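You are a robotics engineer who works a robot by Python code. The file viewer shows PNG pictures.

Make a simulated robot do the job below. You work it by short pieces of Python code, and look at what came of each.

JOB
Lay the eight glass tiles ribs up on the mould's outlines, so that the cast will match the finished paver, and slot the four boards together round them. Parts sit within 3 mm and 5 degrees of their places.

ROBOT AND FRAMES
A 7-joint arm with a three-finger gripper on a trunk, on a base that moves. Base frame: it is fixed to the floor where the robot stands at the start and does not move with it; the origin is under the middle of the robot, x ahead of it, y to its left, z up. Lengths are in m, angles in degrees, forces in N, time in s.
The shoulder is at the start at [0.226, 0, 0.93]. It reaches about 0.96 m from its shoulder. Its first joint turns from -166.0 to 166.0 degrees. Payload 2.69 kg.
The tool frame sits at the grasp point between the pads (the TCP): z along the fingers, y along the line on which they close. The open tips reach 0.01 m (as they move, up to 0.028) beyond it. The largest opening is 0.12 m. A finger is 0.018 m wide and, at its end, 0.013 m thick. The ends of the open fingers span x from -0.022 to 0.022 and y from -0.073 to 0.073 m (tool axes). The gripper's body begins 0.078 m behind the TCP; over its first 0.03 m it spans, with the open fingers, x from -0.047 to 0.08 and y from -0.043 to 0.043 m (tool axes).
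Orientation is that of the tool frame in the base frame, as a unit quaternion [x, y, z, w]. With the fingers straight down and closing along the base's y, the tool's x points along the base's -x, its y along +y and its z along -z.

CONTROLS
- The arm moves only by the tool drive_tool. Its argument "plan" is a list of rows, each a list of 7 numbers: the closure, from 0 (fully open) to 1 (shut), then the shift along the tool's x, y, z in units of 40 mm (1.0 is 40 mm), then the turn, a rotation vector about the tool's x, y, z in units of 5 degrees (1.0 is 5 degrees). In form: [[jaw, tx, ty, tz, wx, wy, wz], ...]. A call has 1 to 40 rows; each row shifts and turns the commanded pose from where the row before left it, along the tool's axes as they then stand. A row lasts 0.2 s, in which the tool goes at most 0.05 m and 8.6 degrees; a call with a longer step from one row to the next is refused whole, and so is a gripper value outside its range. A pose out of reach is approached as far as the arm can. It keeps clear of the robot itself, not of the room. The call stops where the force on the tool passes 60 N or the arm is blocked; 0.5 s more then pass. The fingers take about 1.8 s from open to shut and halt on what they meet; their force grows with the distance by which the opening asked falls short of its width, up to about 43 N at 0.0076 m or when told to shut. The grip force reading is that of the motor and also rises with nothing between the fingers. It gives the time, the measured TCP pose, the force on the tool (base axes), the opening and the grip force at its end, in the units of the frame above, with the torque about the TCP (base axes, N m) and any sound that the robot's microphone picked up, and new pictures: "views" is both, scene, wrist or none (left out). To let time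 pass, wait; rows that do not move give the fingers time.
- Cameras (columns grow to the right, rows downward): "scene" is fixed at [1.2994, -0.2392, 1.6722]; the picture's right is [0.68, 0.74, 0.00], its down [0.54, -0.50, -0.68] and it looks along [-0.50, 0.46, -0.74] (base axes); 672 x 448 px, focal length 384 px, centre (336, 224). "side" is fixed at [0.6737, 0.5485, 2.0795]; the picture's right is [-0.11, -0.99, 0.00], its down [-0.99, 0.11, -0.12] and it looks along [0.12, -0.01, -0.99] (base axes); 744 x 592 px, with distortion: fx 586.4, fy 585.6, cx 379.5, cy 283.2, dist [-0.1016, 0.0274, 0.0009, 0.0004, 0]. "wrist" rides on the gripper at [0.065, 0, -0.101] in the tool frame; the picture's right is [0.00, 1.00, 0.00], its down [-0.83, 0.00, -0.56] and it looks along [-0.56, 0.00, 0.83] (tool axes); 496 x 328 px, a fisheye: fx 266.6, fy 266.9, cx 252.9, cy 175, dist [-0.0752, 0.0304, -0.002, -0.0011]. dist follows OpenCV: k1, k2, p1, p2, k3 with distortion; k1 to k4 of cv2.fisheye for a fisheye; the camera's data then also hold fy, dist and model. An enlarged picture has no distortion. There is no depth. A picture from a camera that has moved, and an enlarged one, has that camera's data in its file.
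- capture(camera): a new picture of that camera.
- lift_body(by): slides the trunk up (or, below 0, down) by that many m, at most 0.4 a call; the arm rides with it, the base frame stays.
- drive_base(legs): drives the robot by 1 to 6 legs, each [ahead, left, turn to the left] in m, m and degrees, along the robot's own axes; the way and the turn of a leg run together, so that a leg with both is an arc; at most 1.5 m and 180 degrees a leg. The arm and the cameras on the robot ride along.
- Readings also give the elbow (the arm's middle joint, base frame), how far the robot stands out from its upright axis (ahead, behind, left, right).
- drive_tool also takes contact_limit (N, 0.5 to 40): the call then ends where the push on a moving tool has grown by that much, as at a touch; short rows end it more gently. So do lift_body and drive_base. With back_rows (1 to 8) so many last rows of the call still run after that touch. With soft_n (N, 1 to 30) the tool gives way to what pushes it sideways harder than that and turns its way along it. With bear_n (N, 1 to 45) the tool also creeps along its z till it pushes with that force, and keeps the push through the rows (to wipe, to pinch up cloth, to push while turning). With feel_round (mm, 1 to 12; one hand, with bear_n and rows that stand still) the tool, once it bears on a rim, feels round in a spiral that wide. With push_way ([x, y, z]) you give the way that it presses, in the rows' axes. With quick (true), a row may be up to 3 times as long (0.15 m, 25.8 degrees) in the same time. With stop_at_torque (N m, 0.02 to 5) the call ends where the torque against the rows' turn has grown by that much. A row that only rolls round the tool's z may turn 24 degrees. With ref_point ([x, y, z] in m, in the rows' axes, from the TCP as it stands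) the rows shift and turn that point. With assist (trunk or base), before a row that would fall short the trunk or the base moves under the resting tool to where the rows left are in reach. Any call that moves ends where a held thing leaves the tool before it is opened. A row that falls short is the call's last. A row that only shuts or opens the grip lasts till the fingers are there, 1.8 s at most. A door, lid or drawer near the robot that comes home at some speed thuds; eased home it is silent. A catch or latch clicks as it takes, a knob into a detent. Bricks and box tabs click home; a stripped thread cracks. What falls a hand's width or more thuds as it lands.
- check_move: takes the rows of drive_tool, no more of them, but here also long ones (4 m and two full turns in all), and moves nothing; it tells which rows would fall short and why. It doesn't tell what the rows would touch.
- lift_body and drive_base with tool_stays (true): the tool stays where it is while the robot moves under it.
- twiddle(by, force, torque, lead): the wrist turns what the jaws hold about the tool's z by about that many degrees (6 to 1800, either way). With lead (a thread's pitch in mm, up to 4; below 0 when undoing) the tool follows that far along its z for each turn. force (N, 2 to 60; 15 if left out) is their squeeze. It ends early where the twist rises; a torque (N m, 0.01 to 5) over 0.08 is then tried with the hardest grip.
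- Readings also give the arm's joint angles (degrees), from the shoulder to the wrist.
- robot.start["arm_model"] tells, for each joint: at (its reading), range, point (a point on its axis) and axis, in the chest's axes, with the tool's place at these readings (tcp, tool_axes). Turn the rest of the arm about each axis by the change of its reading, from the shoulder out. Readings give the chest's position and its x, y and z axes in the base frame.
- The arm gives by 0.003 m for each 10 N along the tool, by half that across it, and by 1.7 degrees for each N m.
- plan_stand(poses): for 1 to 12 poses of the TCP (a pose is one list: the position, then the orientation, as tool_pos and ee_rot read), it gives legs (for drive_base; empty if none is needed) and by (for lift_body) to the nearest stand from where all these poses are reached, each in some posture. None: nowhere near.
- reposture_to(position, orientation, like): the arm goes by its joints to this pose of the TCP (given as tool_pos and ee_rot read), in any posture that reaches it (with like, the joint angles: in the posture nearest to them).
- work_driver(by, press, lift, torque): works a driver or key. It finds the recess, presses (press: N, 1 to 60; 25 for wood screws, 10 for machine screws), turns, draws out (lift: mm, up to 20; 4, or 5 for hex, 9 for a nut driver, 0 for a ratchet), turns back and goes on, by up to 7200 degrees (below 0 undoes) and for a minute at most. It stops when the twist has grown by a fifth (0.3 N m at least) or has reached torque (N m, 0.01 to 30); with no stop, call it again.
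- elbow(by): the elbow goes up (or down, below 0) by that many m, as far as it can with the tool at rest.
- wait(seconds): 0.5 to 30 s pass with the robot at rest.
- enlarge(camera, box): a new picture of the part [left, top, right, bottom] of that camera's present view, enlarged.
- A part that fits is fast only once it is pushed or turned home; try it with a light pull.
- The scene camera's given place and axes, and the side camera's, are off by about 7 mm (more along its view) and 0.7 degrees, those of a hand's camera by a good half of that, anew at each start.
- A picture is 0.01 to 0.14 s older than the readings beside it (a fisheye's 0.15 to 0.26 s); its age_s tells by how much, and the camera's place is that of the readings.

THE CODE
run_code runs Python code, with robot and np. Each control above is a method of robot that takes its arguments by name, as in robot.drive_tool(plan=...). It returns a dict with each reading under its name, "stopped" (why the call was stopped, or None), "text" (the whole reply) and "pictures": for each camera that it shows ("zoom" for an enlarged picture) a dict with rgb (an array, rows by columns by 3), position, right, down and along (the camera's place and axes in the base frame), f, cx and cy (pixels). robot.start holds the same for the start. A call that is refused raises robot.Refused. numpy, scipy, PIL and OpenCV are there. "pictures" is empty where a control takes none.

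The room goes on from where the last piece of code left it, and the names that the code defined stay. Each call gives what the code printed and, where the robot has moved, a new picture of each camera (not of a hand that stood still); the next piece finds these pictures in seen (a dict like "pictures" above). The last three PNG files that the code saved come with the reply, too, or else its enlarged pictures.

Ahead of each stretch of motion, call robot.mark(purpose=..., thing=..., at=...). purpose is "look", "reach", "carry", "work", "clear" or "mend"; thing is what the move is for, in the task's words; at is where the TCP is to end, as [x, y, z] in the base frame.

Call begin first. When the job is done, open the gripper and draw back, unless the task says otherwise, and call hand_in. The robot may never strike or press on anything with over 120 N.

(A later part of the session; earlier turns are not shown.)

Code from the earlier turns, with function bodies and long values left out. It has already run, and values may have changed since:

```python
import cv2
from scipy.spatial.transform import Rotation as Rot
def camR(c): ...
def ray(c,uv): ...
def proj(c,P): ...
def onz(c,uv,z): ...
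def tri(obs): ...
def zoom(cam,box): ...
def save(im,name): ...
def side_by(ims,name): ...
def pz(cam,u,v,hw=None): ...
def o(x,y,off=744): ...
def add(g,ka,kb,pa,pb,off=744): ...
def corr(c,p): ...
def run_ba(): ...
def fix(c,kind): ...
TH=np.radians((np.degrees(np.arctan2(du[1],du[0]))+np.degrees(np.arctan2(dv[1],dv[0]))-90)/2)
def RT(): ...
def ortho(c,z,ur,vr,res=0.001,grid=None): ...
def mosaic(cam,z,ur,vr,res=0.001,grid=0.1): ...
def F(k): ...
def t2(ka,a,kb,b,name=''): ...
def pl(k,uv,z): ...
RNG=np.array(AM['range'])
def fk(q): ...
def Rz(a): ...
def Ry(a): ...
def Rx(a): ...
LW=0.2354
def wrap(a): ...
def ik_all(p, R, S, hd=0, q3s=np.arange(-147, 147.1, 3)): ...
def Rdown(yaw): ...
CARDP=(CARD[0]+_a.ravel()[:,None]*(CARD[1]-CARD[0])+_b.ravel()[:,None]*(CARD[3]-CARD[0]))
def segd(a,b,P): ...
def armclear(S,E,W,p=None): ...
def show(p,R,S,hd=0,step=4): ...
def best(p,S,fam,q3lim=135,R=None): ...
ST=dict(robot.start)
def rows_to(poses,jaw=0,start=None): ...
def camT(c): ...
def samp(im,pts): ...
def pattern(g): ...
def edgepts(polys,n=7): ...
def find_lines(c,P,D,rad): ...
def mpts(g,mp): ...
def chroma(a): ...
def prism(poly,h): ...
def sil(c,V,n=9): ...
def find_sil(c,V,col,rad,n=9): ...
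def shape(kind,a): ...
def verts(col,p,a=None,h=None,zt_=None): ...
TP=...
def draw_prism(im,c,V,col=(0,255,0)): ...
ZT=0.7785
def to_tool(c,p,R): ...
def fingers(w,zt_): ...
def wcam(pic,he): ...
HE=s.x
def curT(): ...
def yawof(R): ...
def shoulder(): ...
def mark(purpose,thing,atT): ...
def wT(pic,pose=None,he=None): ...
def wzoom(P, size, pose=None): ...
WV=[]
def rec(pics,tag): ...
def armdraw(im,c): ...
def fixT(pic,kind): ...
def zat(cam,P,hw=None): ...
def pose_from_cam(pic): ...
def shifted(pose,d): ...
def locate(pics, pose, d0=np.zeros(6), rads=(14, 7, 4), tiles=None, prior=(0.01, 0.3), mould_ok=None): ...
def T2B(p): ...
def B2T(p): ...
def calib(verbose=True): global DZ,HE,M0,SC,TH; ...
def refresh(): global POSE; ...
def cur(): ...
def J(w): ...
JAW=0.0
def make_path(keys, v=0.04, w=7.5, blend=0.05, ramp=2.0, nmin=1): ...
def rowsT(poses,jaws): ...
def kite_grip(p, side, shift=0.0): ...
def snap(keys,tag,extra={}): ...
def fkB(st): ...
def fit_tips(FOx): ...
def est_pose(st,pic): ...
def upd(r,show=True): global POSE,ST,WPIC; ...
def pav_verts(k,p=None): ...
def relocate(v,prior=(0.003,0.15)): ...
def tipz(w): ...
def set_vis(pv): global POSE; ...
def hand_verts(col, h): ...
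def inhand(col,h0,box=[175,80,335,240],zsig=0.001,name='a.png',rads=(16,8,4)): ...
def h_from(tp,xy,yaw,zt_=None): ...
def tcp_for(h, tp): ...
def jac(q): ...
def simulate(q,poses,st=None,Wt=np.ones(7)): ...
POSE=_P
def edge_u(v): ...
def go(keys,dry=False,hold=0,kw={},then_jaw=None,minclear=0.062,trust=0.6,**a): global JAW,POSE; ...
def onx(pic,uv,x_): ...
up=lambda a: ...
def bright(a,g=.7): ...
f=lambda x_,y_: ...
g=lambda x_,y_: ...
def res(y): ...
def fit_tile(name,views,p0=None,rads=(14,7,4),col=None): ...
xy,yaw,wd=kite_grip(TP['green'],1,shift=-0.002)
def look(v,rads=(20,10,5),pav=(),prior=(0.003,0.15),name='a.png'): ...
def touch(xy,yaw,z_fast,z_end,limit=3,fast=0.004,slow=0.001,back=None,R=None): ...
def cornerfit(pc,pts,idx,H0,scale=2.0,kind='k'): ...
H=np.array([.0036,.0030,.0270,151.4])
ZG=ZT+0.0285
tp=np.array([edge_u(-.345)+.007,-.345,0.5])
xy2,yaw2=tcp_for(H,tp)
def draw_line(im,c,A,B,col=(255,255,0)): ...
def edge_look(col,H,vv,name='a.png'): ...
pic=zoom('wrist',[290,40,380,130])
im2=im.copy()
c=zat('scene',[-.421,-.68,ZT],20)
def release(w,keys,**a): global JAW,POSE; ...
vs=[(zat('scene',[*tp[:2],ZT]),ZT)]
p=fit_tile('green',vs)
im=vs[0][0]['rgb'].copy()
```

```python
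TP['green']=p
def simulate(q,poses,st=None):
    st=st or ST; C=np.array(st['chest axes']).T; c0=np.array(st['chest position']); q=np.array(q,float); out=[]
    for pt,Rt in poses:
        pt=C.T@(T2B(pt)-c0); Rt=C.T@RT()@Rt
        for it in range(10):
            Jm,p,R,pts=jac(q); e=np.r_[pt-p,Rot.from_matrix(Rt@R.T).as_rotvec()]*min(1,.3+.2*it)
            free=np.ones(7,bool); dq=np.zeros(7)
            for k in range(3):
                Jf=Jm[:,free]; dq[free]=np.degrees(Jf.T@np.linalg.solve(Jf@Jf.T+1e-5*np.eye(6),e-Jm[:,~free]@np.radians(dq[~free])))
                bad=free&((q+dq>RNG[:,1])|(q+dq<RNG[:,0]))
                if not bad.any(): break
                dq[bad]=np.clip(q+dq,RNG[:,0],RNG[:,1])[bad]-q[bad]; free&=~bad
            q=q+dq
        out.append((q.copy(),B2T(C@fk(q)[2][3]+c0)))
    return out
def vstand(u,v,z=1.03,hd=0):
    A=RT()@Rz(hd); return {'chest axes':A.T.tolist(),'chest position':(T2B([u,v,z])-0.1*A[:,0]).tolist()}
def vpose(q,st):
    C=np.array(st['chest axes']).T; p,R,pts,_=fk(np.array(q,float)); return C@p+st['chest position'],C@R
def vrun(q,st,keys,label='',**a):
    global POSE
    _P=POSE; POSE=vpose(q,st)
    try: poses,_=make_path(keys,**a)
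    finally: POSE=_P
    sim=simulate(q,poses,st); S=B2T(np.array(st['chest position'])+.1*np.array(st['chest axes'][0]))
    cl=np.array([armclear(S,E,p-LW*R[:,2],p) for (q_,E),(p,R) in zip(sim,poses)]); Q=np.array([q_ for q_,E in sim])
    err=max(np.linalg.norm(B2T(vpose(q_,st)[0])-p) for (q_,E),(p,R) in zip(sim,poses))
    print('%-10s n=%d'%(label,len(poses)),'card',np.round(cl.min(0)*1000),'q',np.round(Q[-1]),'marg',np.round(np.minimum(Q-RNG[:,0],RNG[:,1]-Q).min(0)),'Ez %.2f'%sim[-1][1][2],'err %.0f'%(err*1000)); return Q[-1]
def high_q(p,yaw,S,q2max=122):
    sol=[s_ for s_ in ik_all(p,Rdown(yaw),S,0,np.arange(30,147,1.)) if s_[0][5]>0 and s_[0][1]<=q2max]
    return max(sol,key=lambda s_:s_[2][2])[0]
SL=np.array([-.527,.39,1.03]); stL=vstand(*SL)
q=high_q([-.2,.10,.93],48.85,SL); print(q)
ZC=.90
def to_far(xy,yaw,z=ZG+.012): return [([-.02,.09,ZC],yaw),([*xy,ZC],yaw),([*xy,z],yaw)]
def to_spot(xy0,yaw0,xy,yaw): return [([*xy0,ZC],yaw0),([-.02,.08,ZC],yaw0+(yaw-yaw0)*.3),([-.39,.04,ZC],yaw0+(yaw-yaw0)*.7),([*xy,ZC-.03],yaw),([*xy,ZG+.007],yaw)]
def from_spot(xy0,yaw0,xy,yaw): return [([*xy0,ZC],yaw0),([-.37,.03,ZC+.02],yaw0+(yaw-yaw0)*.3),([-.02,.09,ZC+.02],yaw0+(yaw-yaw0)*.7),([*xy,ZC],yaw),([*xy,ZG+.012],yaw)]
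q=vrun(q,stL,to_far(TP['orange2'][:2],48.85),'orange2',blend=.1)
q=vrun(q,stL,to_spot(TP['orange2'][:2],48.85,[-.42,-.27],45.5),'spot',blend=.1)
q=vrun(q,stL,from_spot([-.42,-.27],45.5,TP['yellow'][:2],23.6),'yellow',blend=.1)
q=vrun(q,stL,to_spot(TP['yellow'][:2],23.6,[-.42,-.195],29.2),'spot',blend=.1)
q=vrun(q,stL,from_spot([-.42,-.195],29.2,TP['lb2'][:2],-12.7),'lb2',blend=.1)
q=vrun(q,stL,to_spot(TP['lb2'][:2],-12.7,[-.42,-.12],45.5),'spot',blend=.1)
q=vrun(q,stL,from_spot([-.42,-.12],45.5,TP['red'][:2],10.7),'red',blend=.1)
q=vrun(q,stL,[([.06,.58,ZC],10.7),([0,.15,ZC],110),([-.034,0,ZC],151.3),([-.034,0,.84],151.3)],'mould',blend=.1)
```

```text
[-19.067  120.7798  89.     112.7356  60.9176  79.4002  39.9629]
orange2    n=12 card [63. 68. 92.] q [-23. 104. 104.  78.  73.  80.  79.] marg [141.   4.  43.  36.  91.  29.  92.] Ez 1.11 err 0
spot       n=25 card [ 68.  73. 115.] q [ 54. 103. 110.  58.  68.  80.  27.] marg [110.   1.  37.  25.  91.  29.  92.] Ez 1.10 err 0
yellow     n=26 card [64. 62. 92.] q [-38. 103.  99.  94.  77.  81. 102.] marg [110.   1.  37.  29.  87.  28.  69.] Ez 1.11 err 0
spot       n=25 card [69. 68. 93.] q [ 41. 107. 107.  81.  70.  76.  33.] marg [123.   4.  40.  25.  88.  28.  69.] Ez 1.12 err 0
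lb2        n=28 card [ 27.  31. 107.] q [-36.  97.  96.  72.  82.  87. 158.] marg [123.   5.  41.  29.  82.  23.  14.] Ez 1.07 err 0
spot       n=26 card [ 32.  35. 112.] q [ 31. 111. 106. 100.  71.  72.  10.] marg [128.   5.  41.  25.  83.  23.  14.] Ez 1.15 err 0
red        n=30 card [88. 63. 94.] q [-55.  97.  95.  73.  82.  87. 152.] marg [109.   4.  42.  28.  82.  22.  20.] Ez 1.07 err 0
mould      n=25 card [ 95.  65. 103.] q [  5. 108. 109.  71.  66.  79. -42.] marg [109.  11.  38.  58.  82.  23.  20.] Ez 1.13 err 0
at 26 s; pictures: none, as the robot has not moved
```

```python
from scipy.spatial import cKDTree
CT=cKDTree(CARDP)
def armclear(S,E,W,p=None):
    a=np.linspace(0,1,15)[:,None]
    c=[(CT.query(S+(E-S)*a)[0]-np.r_[[.058]*14,.068]).min(),(CT.query(E+(W-E)*a)[0]-np.r_[np.linspace(.058,.045,7),[.045]*7,.058]).min()]
    if p is not None: c.append((CT.query(W+(p-W)*a*1.1)[0]-np.r_[[.058]*5,[.085]*4,[.05]*6]).min())
    return np.array(c)
def raise_elbow(q,st,q2max=122,q3max=140):
    p,R=vpose(q,st); S=B2T(np.array(st['chest position'])+.1*np.array(st['chest axes'][0]))
    sol=[s_ for s_ in ik_all(B2T(p),RT().T@R,S,0,np.arange(30,q3max,1.)) if s_[0][5]>0 and s_[0][1]<=q2max]
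    b=max(sol,key=lambda s_:s_[2][2]); print('   elbow up to %.3f'%b[2][2],np.round(b[0])); return b[0]
for SL in (np.array([-.527,.39,1.03]),np.array([-.52,.42,1.03])):
    stL=vstand(*SL); print(SL); ZH=.97
    q=high_q([-.2,.10,.95],20,SL)
    prev=None
    for n,yaw,sv,yaw2 in (('orange2',48.85,-.27,45.5),('yellow',23.6,-.195,29.2),('lb2',77.3,-.12,45.5),('red',10.7,None,None)):
        xy=TP[n][:2]
        ks=[([-.02,.10,ZH],yaw),([*xy,ZH],yaw),([*xy,ZH-.04],yaw)]
        if prev is not None: ks=[([-.42,prev[0],ZH-.03],prev[1])]+ks
        q=vrun(q,stL,ks,n+' over',blend=.1); q=raise_elbow(q,stL)
        q=vrun(q,stL,[([*xy,ZG],yaw)],' down')
        if sv: q=vrun(q,stL,[([*xy,ZH-.02],yaw),([-.02,.08,ZH],yaw),([-.42,sv,ZH],yaw2),([-.42,sv,ZG],yaw2)],' spot',blend=.1); prev=(sv,yaw2)
    q=vrun(q,stL,[([.06,.58,.90],10.7),([0,.15,.90],110),([-.034,0,.90],151.3),([-.034,0,.832],151.3)],'mould',blend=.1)
```

```text
[-0.527  0.39   1.03 ]
orange2 over n=11 card [61. 71. 12.] q [-22. 114. 101.  74.  64.  87.  83.] marg [142.   2.  46.  37. 100.  25.  89.] Ez 1.17 err 0
   elbow up to 1.206 [-19. 122. 114.  73.  52.  80.  88.]
 down      n=6 card [49. 45. 80.] q [-18. 114. 120.  78.  59.  69.  84.] marg [145.   3.  27.  69. 105.  36.  85.] Ez 1.16 err 0
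 spot      n=26 card [54. 50. 37.] q [ 55. 105. 116.  58.  63.  77.  28.] marg [109.   0.  28.  52. 101.  26.  86.] Ez 1.11 err 0
yellow over n=25 card [84. 93.  8.] q [-38. 117.  97.  90.  63.  83. 108.] marg [109.   2.  31.  53. 101.  28.  64.] Ez 1.19 err 0
   elbow up to 1.213 [-37. 122. 103.  89.  57.  79. 110.]
 down      n=6 card [54. 43. 59.] q [-35. 114. 112.  94.  66.  68. 106.] marg [128.   3.  35.  53.  98.  37.  62.] Ez 1.16 err 0
 spot      n=26 card [59. 49.  9.] q [ 43. 111. 114.  82.  65.  71.  35.] marg [121.   0.  33.  53.  99.  31.  63.] Ez 1.14 err 0
lb2 over   n=26 card [64. 74. 22.] q [-34. 115. 106.  67.  61.  86.  73.] marg [121.   0.  34.  56. 100.  26.  98.] Ez 1.17 err 0
   elbow up to 1.205 [-30. 122. 120.  66.  48.  80.  79.]
 down      n=6 card [ 49.  52. 170.] q [-29. 114. 125.  72.  54.  68.  75.] marg [134.   3.  22.  65. 110.  36.  94.] Ez 1.16 err 0
 spot      n=28 card [55. 57. 29.] q [ 32. 113. 108. 100.  69.  70.  11.] marg [132.   0.  23.  47.  95.  31.  95.] Ez 1.16 err 0
red over   n=29 card [46. 45.  9.] q [-54. 104.  89.  68.  77.  96. 154.] marg [110.   3.  40.  47.  87.  17.  18.] Ez 1.12 err 0
   elbow up to 1.206 [-48. 122. 119.  67.  49.  80. 163.]
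 down      n=6 card [ 61.  48. 199.] q [-48. 114. 124.  73.  55.  68. 159.] marg [115.   3.  23.  66. 109.  36.  10.] Ez 1.16 err 0
mould      n=25 card [67. 50. 18.] q [ 10. 117. 127.  71.  50.  69. -36.] marg [115.   0.  20.  58. 110.  41.  13.] Ez 1.18 err 0
[-0.52  0.42  1.03]
orange2 over n=11 card [56. 68. 12.] q [-19. 113. 101.  73.  65.  87.  80.] marg [145.   3.  46.  40.  99.  25.  92.] Ez 1.17 err 0
   elbow up to 1.208 [-15. 122. 115.  72.  51.  80.  85.]
 down      n=6 card [49. 51. 80.] q [-15. 114. 121.  77.  58.  68.  81.] marg [149.   3.  26.  70. 106.  36.  87.] Ez 1.16 err 0
 spot      n=26 card [54. 56. 37.] q [ 62. 102. 118.  44.  61.  80.  33.] marg [101.   0.  27.  37. 103.  23.  88.] Ez 1.09 err 0
yellow over n=25 card [ 90. 104.   8.] q [-35. 120. 100.  91.  60.  81. 105.] marg [101.   1.  29.  39. 103.  26.  66.] Ez 1.20 err 0
   elbow up to 1.210 [-34. 121. 102.  90.  58.  80. 107.]
 down      n=6 card [48. 48. 58.] q [-32. 113. 111.  95.  67.  69. 102.] marg [130.   3.  36.  52.  97.  36.  66.] Ez 1.16 err 0
 spot      n=26 card [53. 53.  9.] q [ 48. 109. 116.  73.  63.  73.  38.] marg [116.   0.  31.  53.  98.  30.  67.] Ez 1.14 err 0
lb2 over   n=26 card [68. 82. 22.] q [-32. 116. 107.  69.  59.  85.  70.] marg [116.   0.  32.  61. 102.  28. 101.] Ez 1.18 err 0
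   elbow up to 1.206 [-28. 122. 118.  68.  50.  80.  75.]
 down      n=6 card [ 47.  57. 170.] q [-28. 114. 123.  74.  55.  68.  71.] marg [135.   3.  24.  67. 109.  36.  98.] Ez 1.16 err 0
 spot      n=28 card [52. 62. 29.] q [ 36. 112. 110.  93.  68.  70.  13.] marg [128.   0.  24.  54.  96.  31.  99.] Ez 1.15 err 0
red over   n=29 card [60. 65.  9.] q [-54. 106.  90.  73.  74.  94. 149.] marg [110.   3.  38.  53.  90.  18.  22.] Ez 1.13 err 0
   elbow up to 1.206 [-50. 121. 114.  72.  52.  80. 157.]
 down      n=6 card [ 69.  57. 199.] q [-49. 113. 120.  78.  59.  69. 153.] marg [114.   3.  27.  69. 105.  36.  15.] Ez 1.16 err 0
mould      n=25 card [73. 46. 18.] q [ 15. 116. 128.  67.  49.  70. -37.] marg [114.   0.  19.  57. 106.  40.  19.] Ez 1.17 err 0
at 26 s; pictures: none, as the robot has not moved
```

```python
import functools
_go=go
def go(keys,minclear=0.015,**a): return _go(keys,minclear=minclear,**a)
stL=vstand(-.537,.40,1.03)
ks=[([-.36,-.39,1.0],20,J(.048))]
q=vrun(ST['joint angles'],ST,ks,'rise')
for f_ in (.5,.75,1):
    st=vstand(-.672+.135*f_,-.052+.452*f_); p,R=vpose(q,st); p=B2T(p); S=np.array([-.672+.135*f_,-.052+.452*f_,1.03]); E=B2T(np.array(st['chest axes']).T@fk(q)[2][3]+st['chest position'])
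    print(np.round(p,3),np.round(E,3),np.round(armclear(S,E,p+[0,0,LW],p),3))
```

```text
rise       n=9 card [217. 227. 452.] q [-10. 115.  78. 103.  63.  95.  63.] marg [144.   9.  69.  25.  92.  20.  70.] Ez 1.19 err 0
[-0.293 -0.165  1.002] [-0.279  0.196  1.191] [0.159 0.169 0.309]
[-0.259 -0.052  1.002] [-0.245  0.309  1.191] [0.113 0.123 0.198]
[-0.225  0.061  1.002] [-0.211  0.422  1.191] [0.085 0.095 0.089]
at 26 s; pictures: none, as the robot has not moved
```

```python
mark('reach','orange glass tile',[*TP['orange2'][:2],ZG])
r=go(ks)
S=shoulder(); hd=ST['robot x, y, heading'][2]-np.degrees(TH); d=Rz(-hd)@(np.array([-.537,.40,S[2]])-S); print(d,hd)
r=upd(robot.drive_base(legs=[[float(d[0]),float(d[1]),0]]))
```

```text
stop: None | t 28.1 | T [-357.4 -391.2  997.9] yaw 20.4 z-axis [-0.004  0.006 -1.   ] | F [0.2, -0.7, -1.0] w 0.0481 0.0
   q [-8.9, 111.8, 76.2, 102.8, 65.1, 97.9, 61.5] elbow [-0.335 -0.035  1.173] shoulder [-0.672 -0.052  1.028] clear [0.286 0.296 0.532] {}
   9 rows, err [ 2.6 -1.2 -2.1] [0.32 0.25 0.39] mean F None
[0.1374 0.451  0.    ] 0.30611338437511293
stop: None | t 32.3 | T [-220.5   61.8  998.2] yaw 20.1 z-axis [-0.005  0.003 -1.   ] | F [0.4, -0.5, -0.2] w 0.0481 0.0
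   q [-8.9, 111.8, 76.2, 102.9, 65.1, 97.8, 61.5] elbow [-0.199  0.42   1.172] shoulder [-0.534  0.401  1.029] clear [0.064 0.074 0.086] {}
at 32 s; pictures: scene, wrist, side
```

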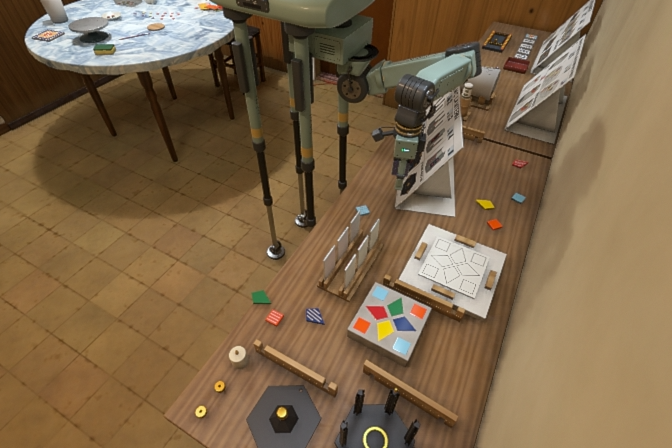

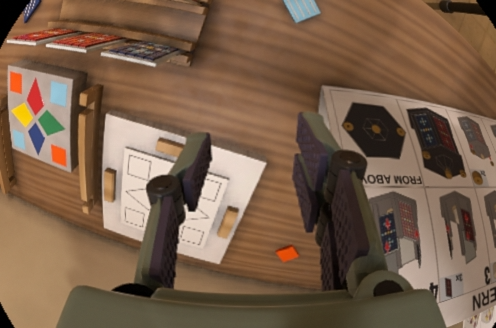

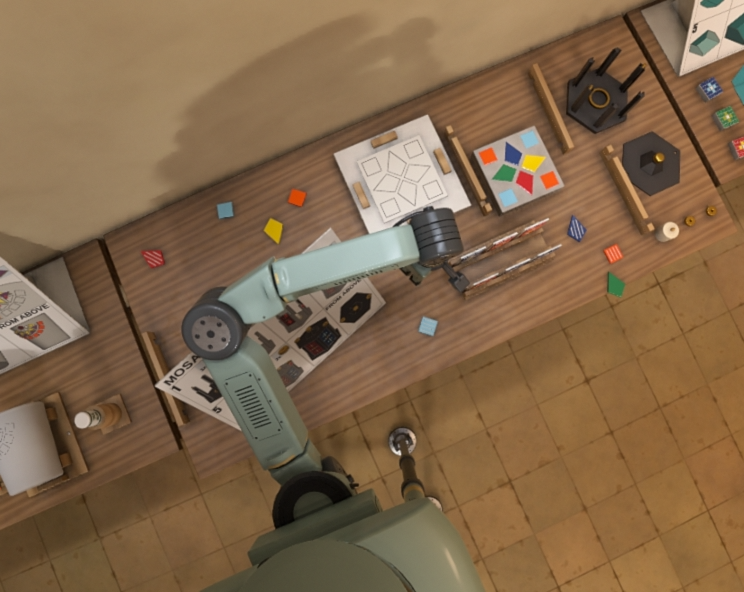

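```python
v=snap(['mould','orange2'],'L0'); pv=look(v,rads=(12,6,4))
xy=TP['orange2'][:2]; yaw=48.85
ks=[([.02,.06,1.0],35),([*xy,.97],yaw,J(.046))]
vrun(ST['joint angles'],ST,ks,blend=.1)
r=go(ks,blend=.1)
```

```text
vision-reading [ 1.7  0.1 -0.6] [ 0.03  0.   -0.01] pose [-218.8   61.9  997.6] n [125, 38]
           n=12 card [27. 37. 58.] q [-20. 107.  86.  67.  76. 100.  81.] marg [144.  12.  60.  46.  88.  13.  89.] Ez 1.14 err 0
stop: None | t 35.1 | T [ 57.3 234.5 968.8] yaw 48.8 z-axis [-0.002  0.004 -1.   ] | F [-0.2, -0.6, -0.1] w 0.0466 0.1
   q [-19.7, 106.7, 86.1, 68.1, 75.9, 99.9, 81.0] elbow [-0.197  0.486  1.137] shoulder [-0.534  0.402  1.029] clear [0.027 0.037 0.076] {}
   12 rows, err [-2.7  0.4 -1.2] [ 0.22  0.12 -0.01] mean F None
at 35 s; pictures: scene, wrist, side, a.png
```

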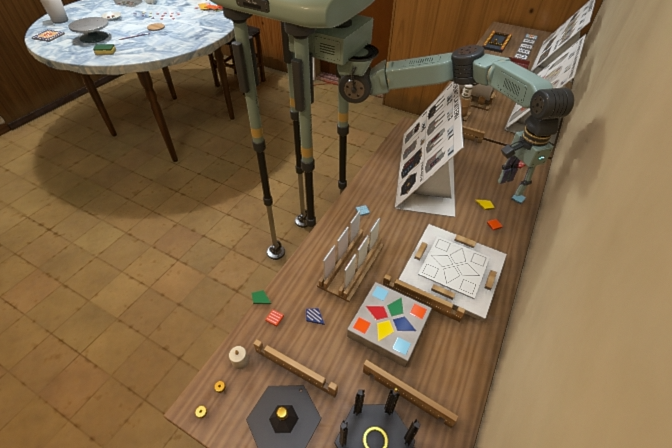

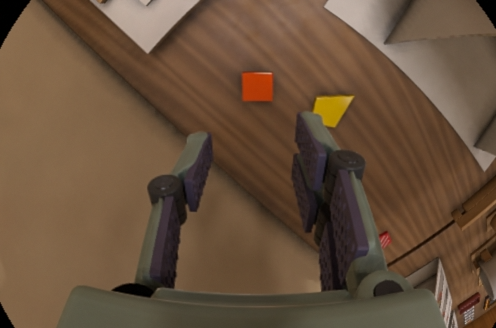

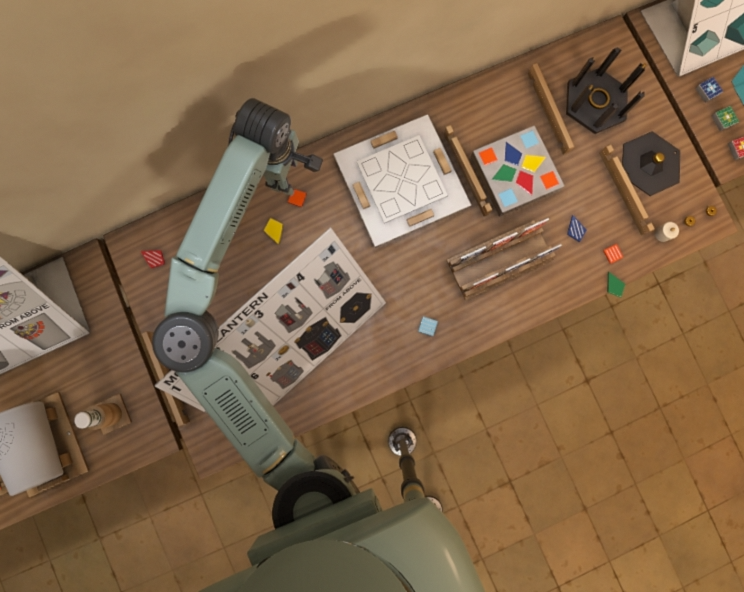

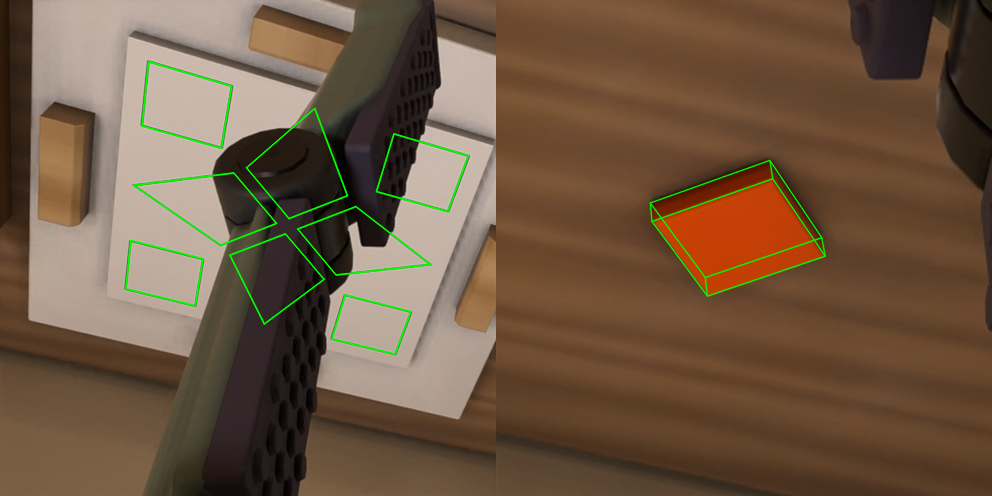

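```python
r=upd(robot.elbow(by=0.085)); print(r['text'][-200:])
vrun(ST['joint angles'],ST,[([*xy,ZG],yaw)],'down')
```

```text
stop: None | t 36.2 | T [ 57.6 234.5 969.2] yaw 48.8 z-axis [-0.002  0.004 -1.   ] | F [-0.7, -0.1, 0.7] w 0.0466 0.1
   q [-16.5, 123.6, 113.4, 68.1, 50.3, 84.5, 88.8] elbow [-0.226  0.457  1.221] shoulder [-0.533  0.402  1.03 ] clear [0.114 0.123 0.076] {}
robot x, y, heading: [0.2282, 0.6179, 17.0]
stands out: [0.866, 0.306, 0.306, 0.306]
chest position: [0.3473, 0.6539, 1.0301]
chest axes: [[0.9573, 0.289, 0.0], [-0.289, 0.9573, 0.0], [0.0, 0.0, 1.0]]
down       n=7 card [45. 42. 76.] q [-16. 113. 121.  75.  58.  69.  84.] marg [147.   1.  26.  67. 106.  31.  84.] Ez 1.15 err 0
at 36 s; pictures: scene, wrist, side
```

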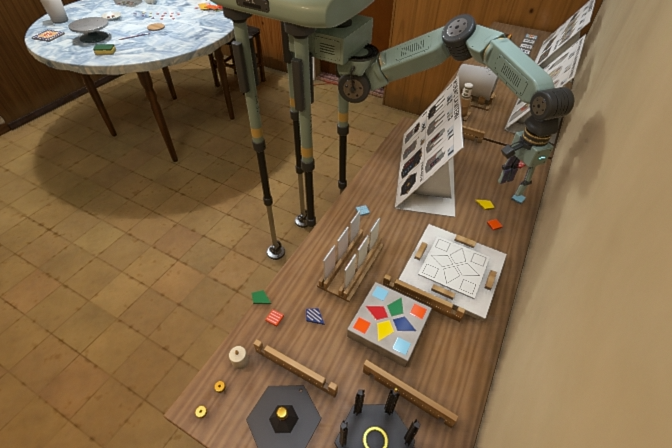

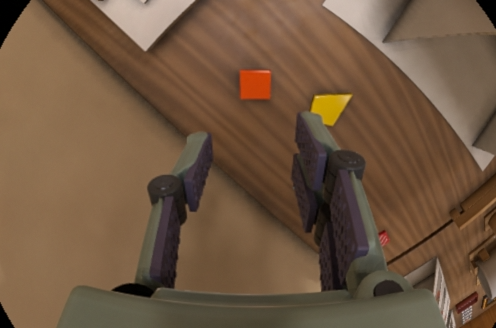

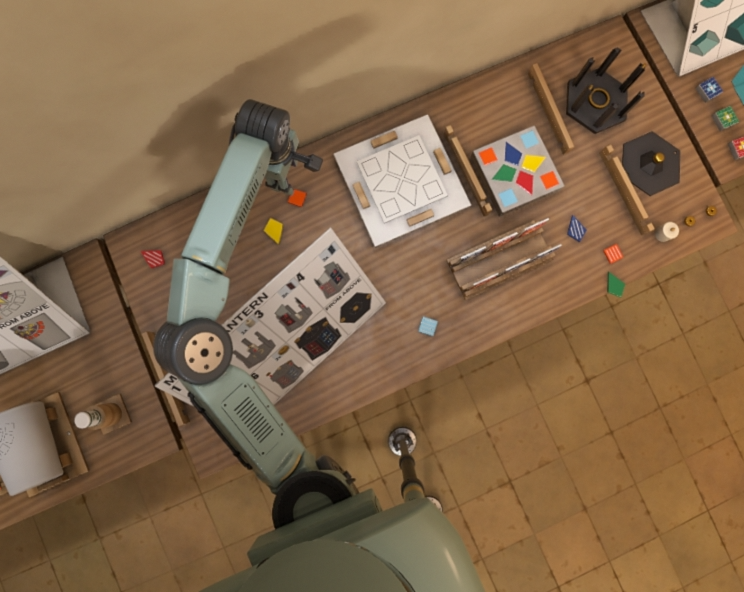

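```python
v=snap(['orange2','yellow'],'L1'); pv=look(v,rads=(14,7,4),name='b.png'); set_vis(pv)
r=go([([*xy,ZG+.015],yaw)],hold=2)
v=snap(['orange2'],'L2'); pv=look(v)
```

```text
vision-reading [ 0.6 -3.3 -0. ] [-0.01 -0.   -0.01] pose [ 58.2 231.3 969.1] n [18, 11]
stop: None | t 37.9 | T [ 61.3 238.8 822. ] yaw 48.8 z-axis [ 0.003 -0.001 -1.   ] | F [0.4, 0.3, -0.2] w 0.0466 0.0
   q [-20.6, 105.6, 106.4, 75.2, 70.4, 78.7, 80.7] elbow [-0.192  0.493  1.115] shoulder [-0.533  0.402  1.029] clear [0.006 0.016 0.096] {}
   8 rows, err [ 1.3  4.7 -0. ] [-0.06 -0.18 -0.02] mean F [0.24, 0.2, -0.33]
vision-reading [ 2.4 -2.   0.7] [-0.01 -0.    0.  ] pose [ 62.9 234.  822.7] n [38]
at 38 s; pictures: scene, wrist, side, b.png, a.png
```

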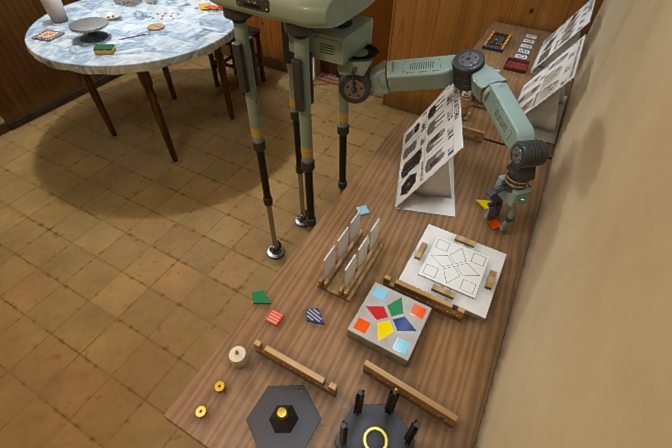

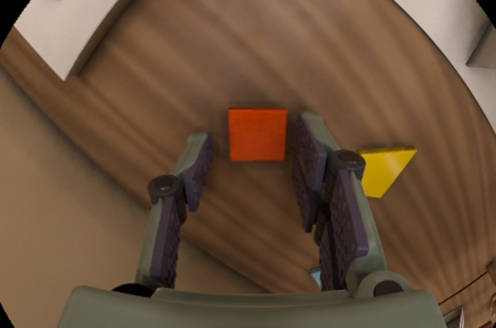

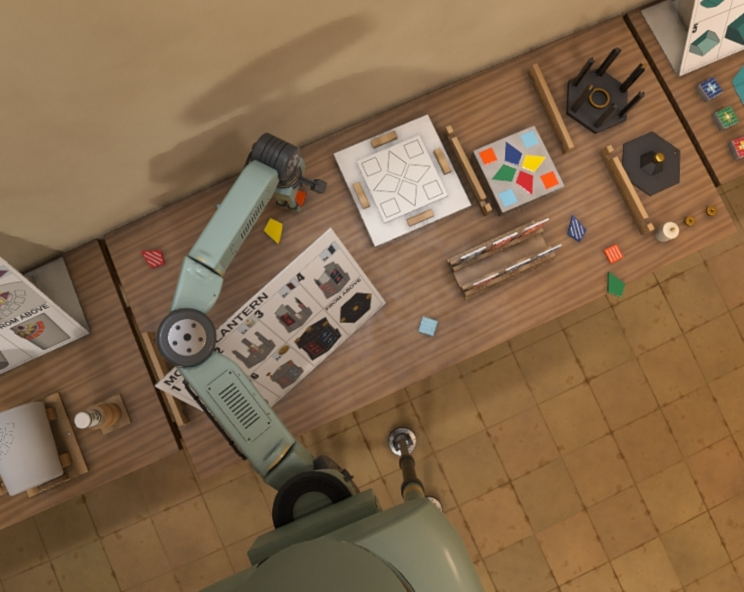

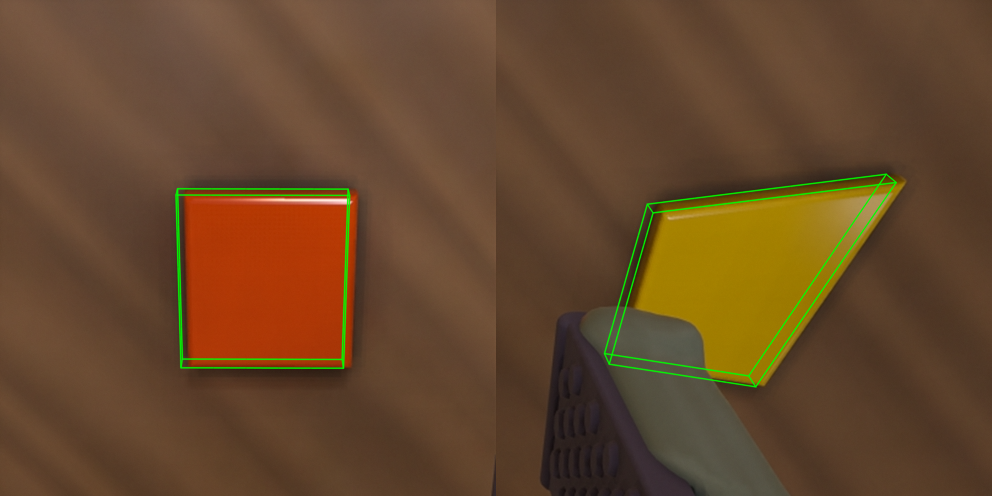

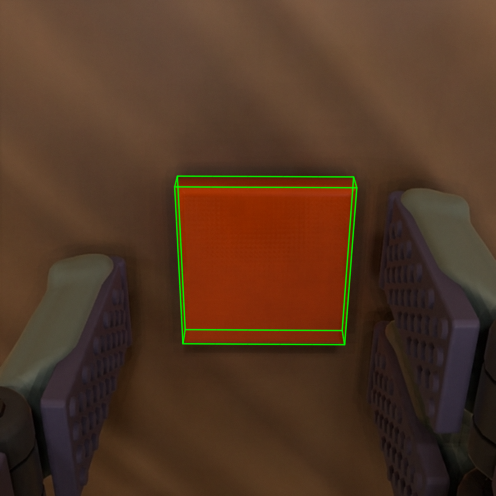

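```python
SOFT=RNG+np.array([12.3,-12.3])
def simulate(q,poses,st=None):
    st=st or ST; C=np.array(st['chest axes']).T; c0=np.array(st['chest position']); q=np.array(q,float); out=[]
    for pt,Rt in poses:
        pt=C.T@(T2B(pt)-c0); Rt=C.T@RT()@Rt
        for it in range(12):
            Jm,p,R,pts=jac(q); e=np.r_[pt-p,Rot.from_matrix(Rt@R.T).as_rotvec()]*min(1,.3+.2*it)
            Jp=Jm.T@np.linalg.inv(Jm@Jm.T+1e-5*np.eye(6)); dq=np.degrees(Jp@e)
            if it<9:
                ex=np.clip(q,SOFT[:,0],SOFT[:,1])-q; n=np.linalg.svd(Jm)[2][-1]; act=ex!=0
                if act.any(): dq+=n*np.clip((n@ex)/((n[act]**2).sum()+.02)*.5,-2,2)
            q=q+dq
        out.append((q.copy(),B2T(C@fk(q)[2][3]+c0)))
    return out
_=vrun([-16.5,123.6,113.4,68.1,50.3,84.5,88.8],ST,[([*xy,ZG+.015],yaw)],'replay')
err=pv[0]-curT()[0]
r=upd(robot.elbow(by=0.036))
v=snap(['orange2'],'L3'); pv=look(v); set_vis(pv)
vrun(ST['joint angles'],ST,[([*xy,ZG],yaw)],'down')
```

```text
replay     n=6 card [-1.  9. 76.] q [-21. 104. 104.  75.  73.  80.  80.] marg [143.   7.  43.  67.  91.  25.  87.] Ez 1.11 err 0
stop: None | t 38.8 | T [ 61.2 238.1 822.8] yaw 48.8 z-axis [ 0.004 -0.001 -1.   ] | F [-0.2, 0.2, 0.0] w 0.0466 0.1
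   q [-17.3, 113.1, 118.0, 75.2, 59.0, 71.3, 84.3] elbow [-0.199  0.47   1.158] shoulder [-0.533  0.402  1.029] clear [0.048 0.048 0.096] {}
vision-reading [ 1.8 -4.  -1.1] [-0.01  0.   -0.  ] pose [ 63.  234.  821.7] n [38]
down       n=1 card [ 35.  36. 101.] q [-17. 111. 117.  75.  61.  71.  83.] marg [147.  13.  30.  72. 103.  44.  89.] Ez 1.14 err 0
at 39 s; pictures: scene, wrist, side, a.png
```

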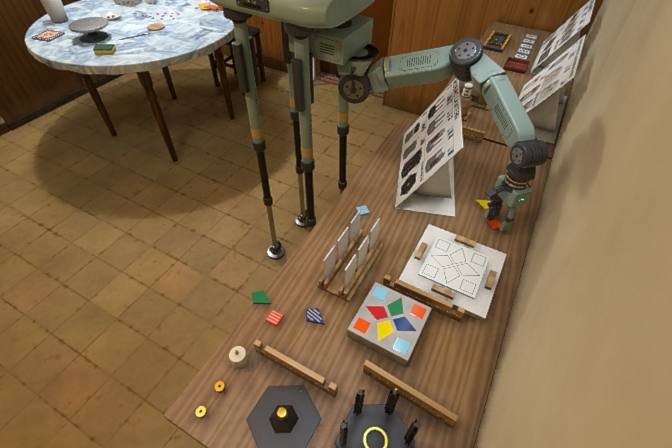

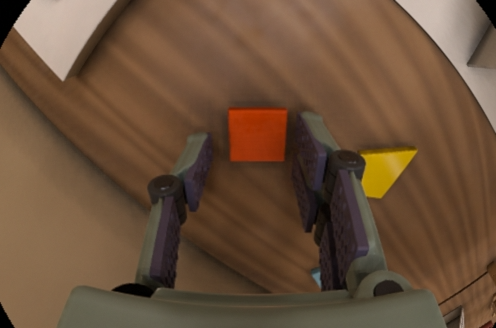

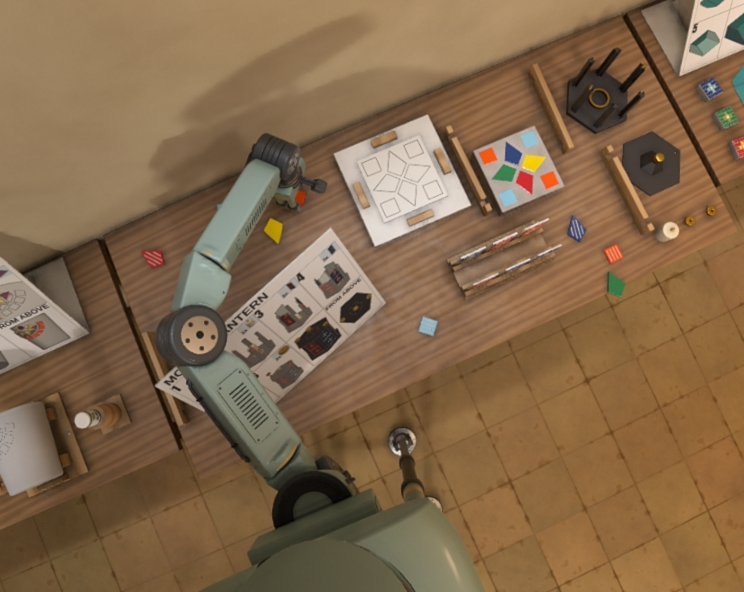

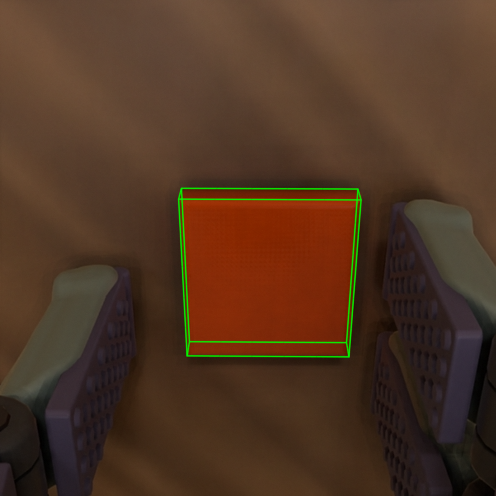

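```python
r=go([([*xy,ZG+.006],yaw),([*xy,ZG-.0002],yaw)],v=.006,blend=.003,ramp=1,then_jaw=J(.030))
h0=np.array([0,0,.027,0.]); H=inhand('orange',h0)
```

```text
stop: None | t 41.0 | T [ 58.5 236.9 808. ] yaw 48.8 z-axis [ 0.003 -0.002 -1.   ] | F [0.0, 0.4, -0.8] w 0.0339 16.9
   q [-18.2, 110.5, 115.7, 75.9, 62.5, 71.8, 82.6] elbow [-0.197  0.476  1.143] shoulder [-0.534  0.403  1.028] clear [0.033 0.035 0.1  ] {}
   6 rows, err [-1.5  2.8  1.2] [-0.13 -0.15 -0.04] mean F [-0.04, 0.2, 0.0]
in hand [-0.5   0.11 26.36] 0.29 54 0.34
at 41 s; pictures: scene, wrist, side, a.png
```

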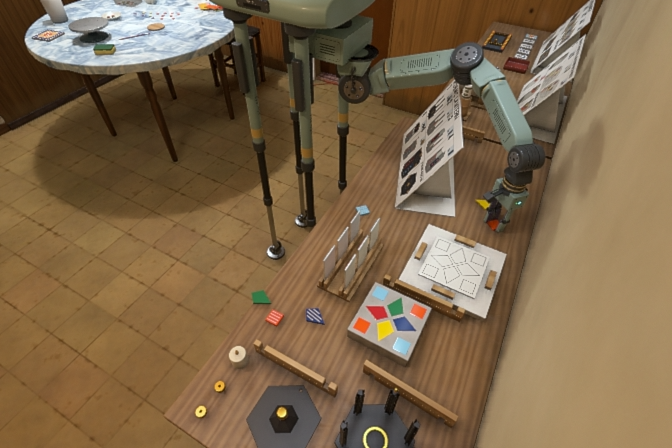

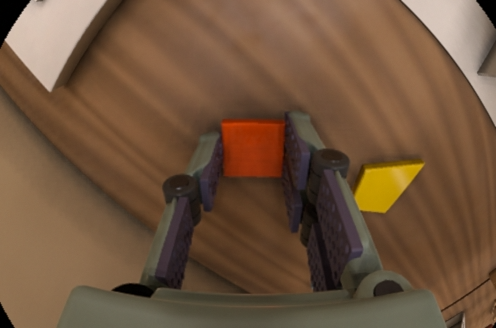

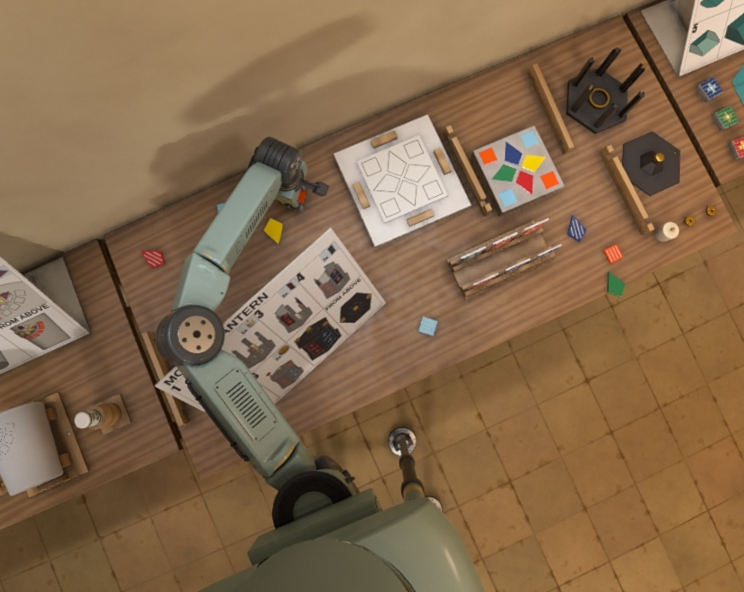

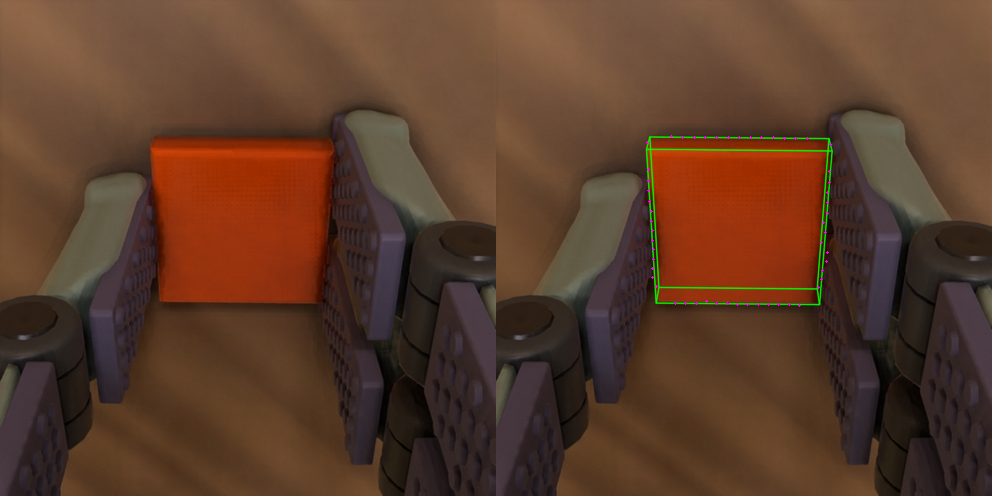

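```python
for v_ in WV:
    if v_['tag'] in ('G1','L1','G0') and 'ob' in v_: v_['ob_old']=v_.pop('ob')
pT_,RT_=curT(); calib(); 
upd(ST,False); print(curT()[0],pT_)
set_vis((np.r_[xy,ZG+.0005]*.5+curT()[0]*.5,Rdown(yaw)))
H[2]=.0265
SPOT={'green':-0.345,'orange2':-0.27,'yellow':-0.195,'lb2':-0.12}
tp=np.array([edge_u(-.27)+.007,-.27,180+45.5]); xy2,yaw2=tcp_for(H,tp); print(xy2,yaw2)
for ZH in (.945,.97):
    ks=[([xy[0]-.005,xy[1]-.02,ZG+.07],yaw),([-.02,.05,ZH],yaw),([-.40,-.23,ZH],yaw2),([*xy2,ZH-.05],yaw2),([*xy2,ZG+.008],yaw2)]
    q=vrun(ST['joint angles'],ST,ks,'over rack',blend=.08,v=.036)
    y_=TP['yellow'][:2]
    q2=vrun(q,ST,[([*xy2,ZH-.03],yaw2),([-.36,-.19,ZH],yaw2),([.02,.07,ZH],30),([y_[0]+.02,y_[1],ZH-.02],23.6),([*y_,ZG+.08],23.6)],'back',blend=.08)
    q2=vrun(q2,ST,[([*y_,ZG],23.6)],'down')
```

```text
HE [ 4.6691  0.2353 -5.7192] [ 0.3351  0.4429 -0.2234] map [-7.5809  1.5478  1.1399] 0.1417986649674914 0.995771460506247
   G2 [0.35 0.28 0.11] [ 0.01  0.04 -0.08] read-cam [ 0.7  0.3 -0. ]
   G3 [-0.15 -0.28 -0.26] [-0.    0.02  0.  ] read-cam [-0.6  0.2  0.1]
   L0 [0.1  0.78 0.66] [ 0.05 -0.04  0.04] read-cam [-0.3  0.   0.1]
   L2 [-0.05  0.06  0.12] [0. 0. 0.] read-cam [-0.4  3.5  0. ]
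   L3 [-0.18 -2.34 -0.63] [-0.01  0.    0.  ] read-cam [-1.  -0.6  0.1]
[0.0613 0.2352 0.8079] [0.0594 0.2353 0.8073]
[-0.4176 -0.2704] 45.78677409203769
over rack  n=26 card [35. 39. 47.] q [ 56.  99. 104.  51.  75.  85.  29.] marg [108.  12.  32.  47.  89.  22.  90.] Ez 1.07 err 0
back       n=25 card [ 6. 16. 39.] q [-37. 104.  90.  91.  76.  90. 102.] marg [108.  12.  44.  47.  88.  20.  68.] Ez 1.12 err 0
down       n=5 card [-30. -20.  58.] q [-37.  99.  96.  93.  82.  84. 101.] marg [127.  20.  51.  54.  82.  26.  70.] Ez 1.08 err 0
over rack  n=27 card [34. 39. 48.] q [ 55.  98. 102.  51.  77.  86.  29.] marg [108.  12.  32.  46.  87.  19.  90.] Ez 1.07 err 0
back       n=26 card [-7.  3. 40.] q [-37. 102.  88.  91.  78.  92. 101.] marg [108.  12.  46.  46.  86.  16.  68.] Ez 1.10 err 0
down       n=5 card [-43. -33.  58.] q [-37.  96.  93.  93.  84.  86. 100.] marg [127.  23.  54.  54.  80.  23.  71.] Ez 1.06 err 0
at 41 s; pictures: none, as the robot has not moved
```

```python
ZH=.945
mark('carry','orange glass tile',[*xy2,ZG])
ks=[([xy[0]-.005,xy[1]-.02,ZG+.07],yaw),([-.02,.05,ZH],yaw),([-.385,-.22,ZH],yaw2),([*xy2,ZH-.06],yaw2),([*xy2,ZG+.008],yaw2)]
r=go(ks,blend=.08,v=.036,ramp=3,hold=2)
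pic=edge_look('orange',H,-.27)
```

```text
stop: None | t 46.9 | T [-419.8 -267.5  815.4] yaw 45.7 z-axis [-0.002  0.001 -1.   ] | F [-0.6, -0.2, 0.2] w 0.0339 16.6
   q [54.7, 98.3, 102.6, 52.5, 75.6, 85.2, 28.3] elbow [-0.353  0.086  1.072] shoulder [-0.53   0.402  1.028] clear [0.187 0.197 0.381] {}
   29 rows, err [-2.3  2.9  0.4] [ 0.05  0.12 -0.09] mean F [0.34, 0.08, -0.68]
at 47 s; pictures: scene, wrist, side, a.png
```

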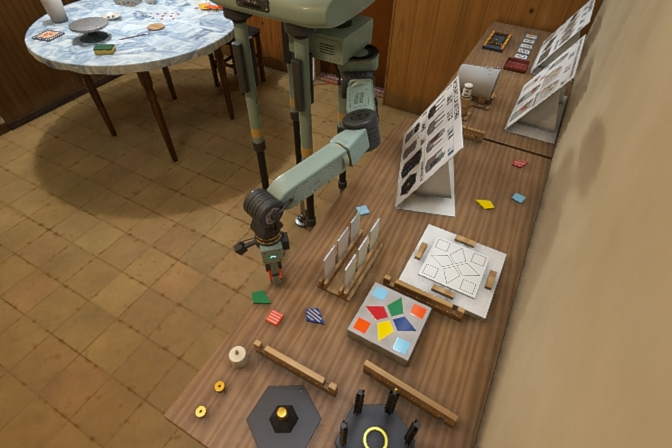

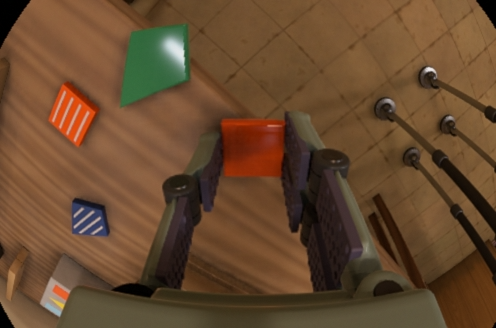

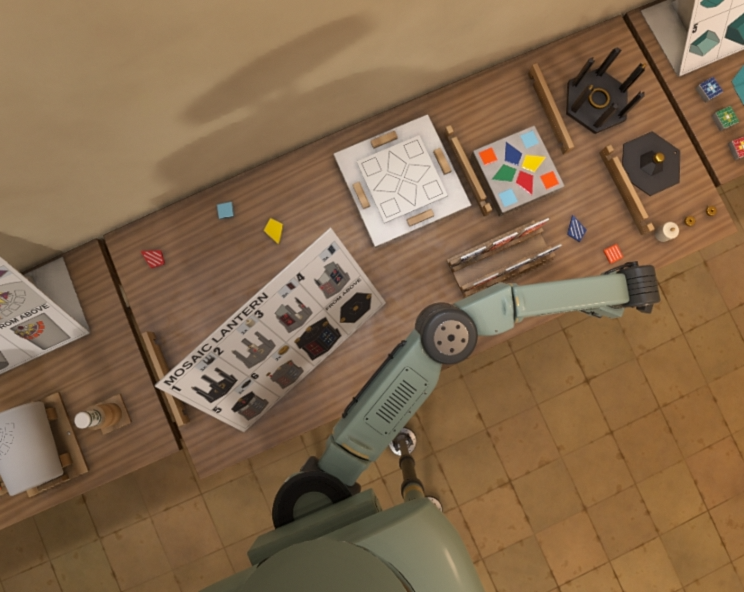

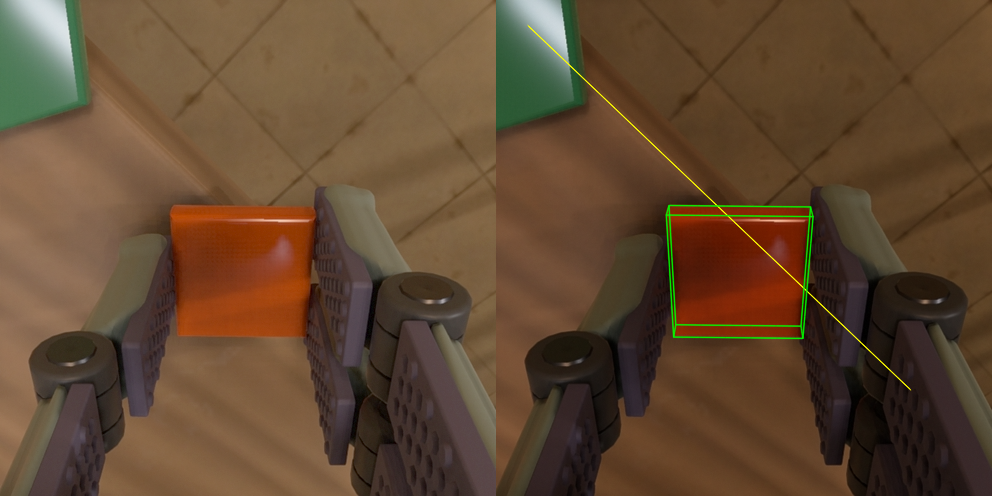

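```python
v=snap(['green','orange1','blue'],'L4'); pv=look(v,rads=(14,7,4),name='b.png')
print(pv[0]-np.r_[xy2,0])
```

```text
vision-reading [-1.6 -0.3  1.7] [ 0.21 -0.02  0.17] pose [-420.1 -269.5  816.9] n [38, 38, 20]
[-0.0025  0.0009  0.8169]
at 47 s; pictures: b.png
```

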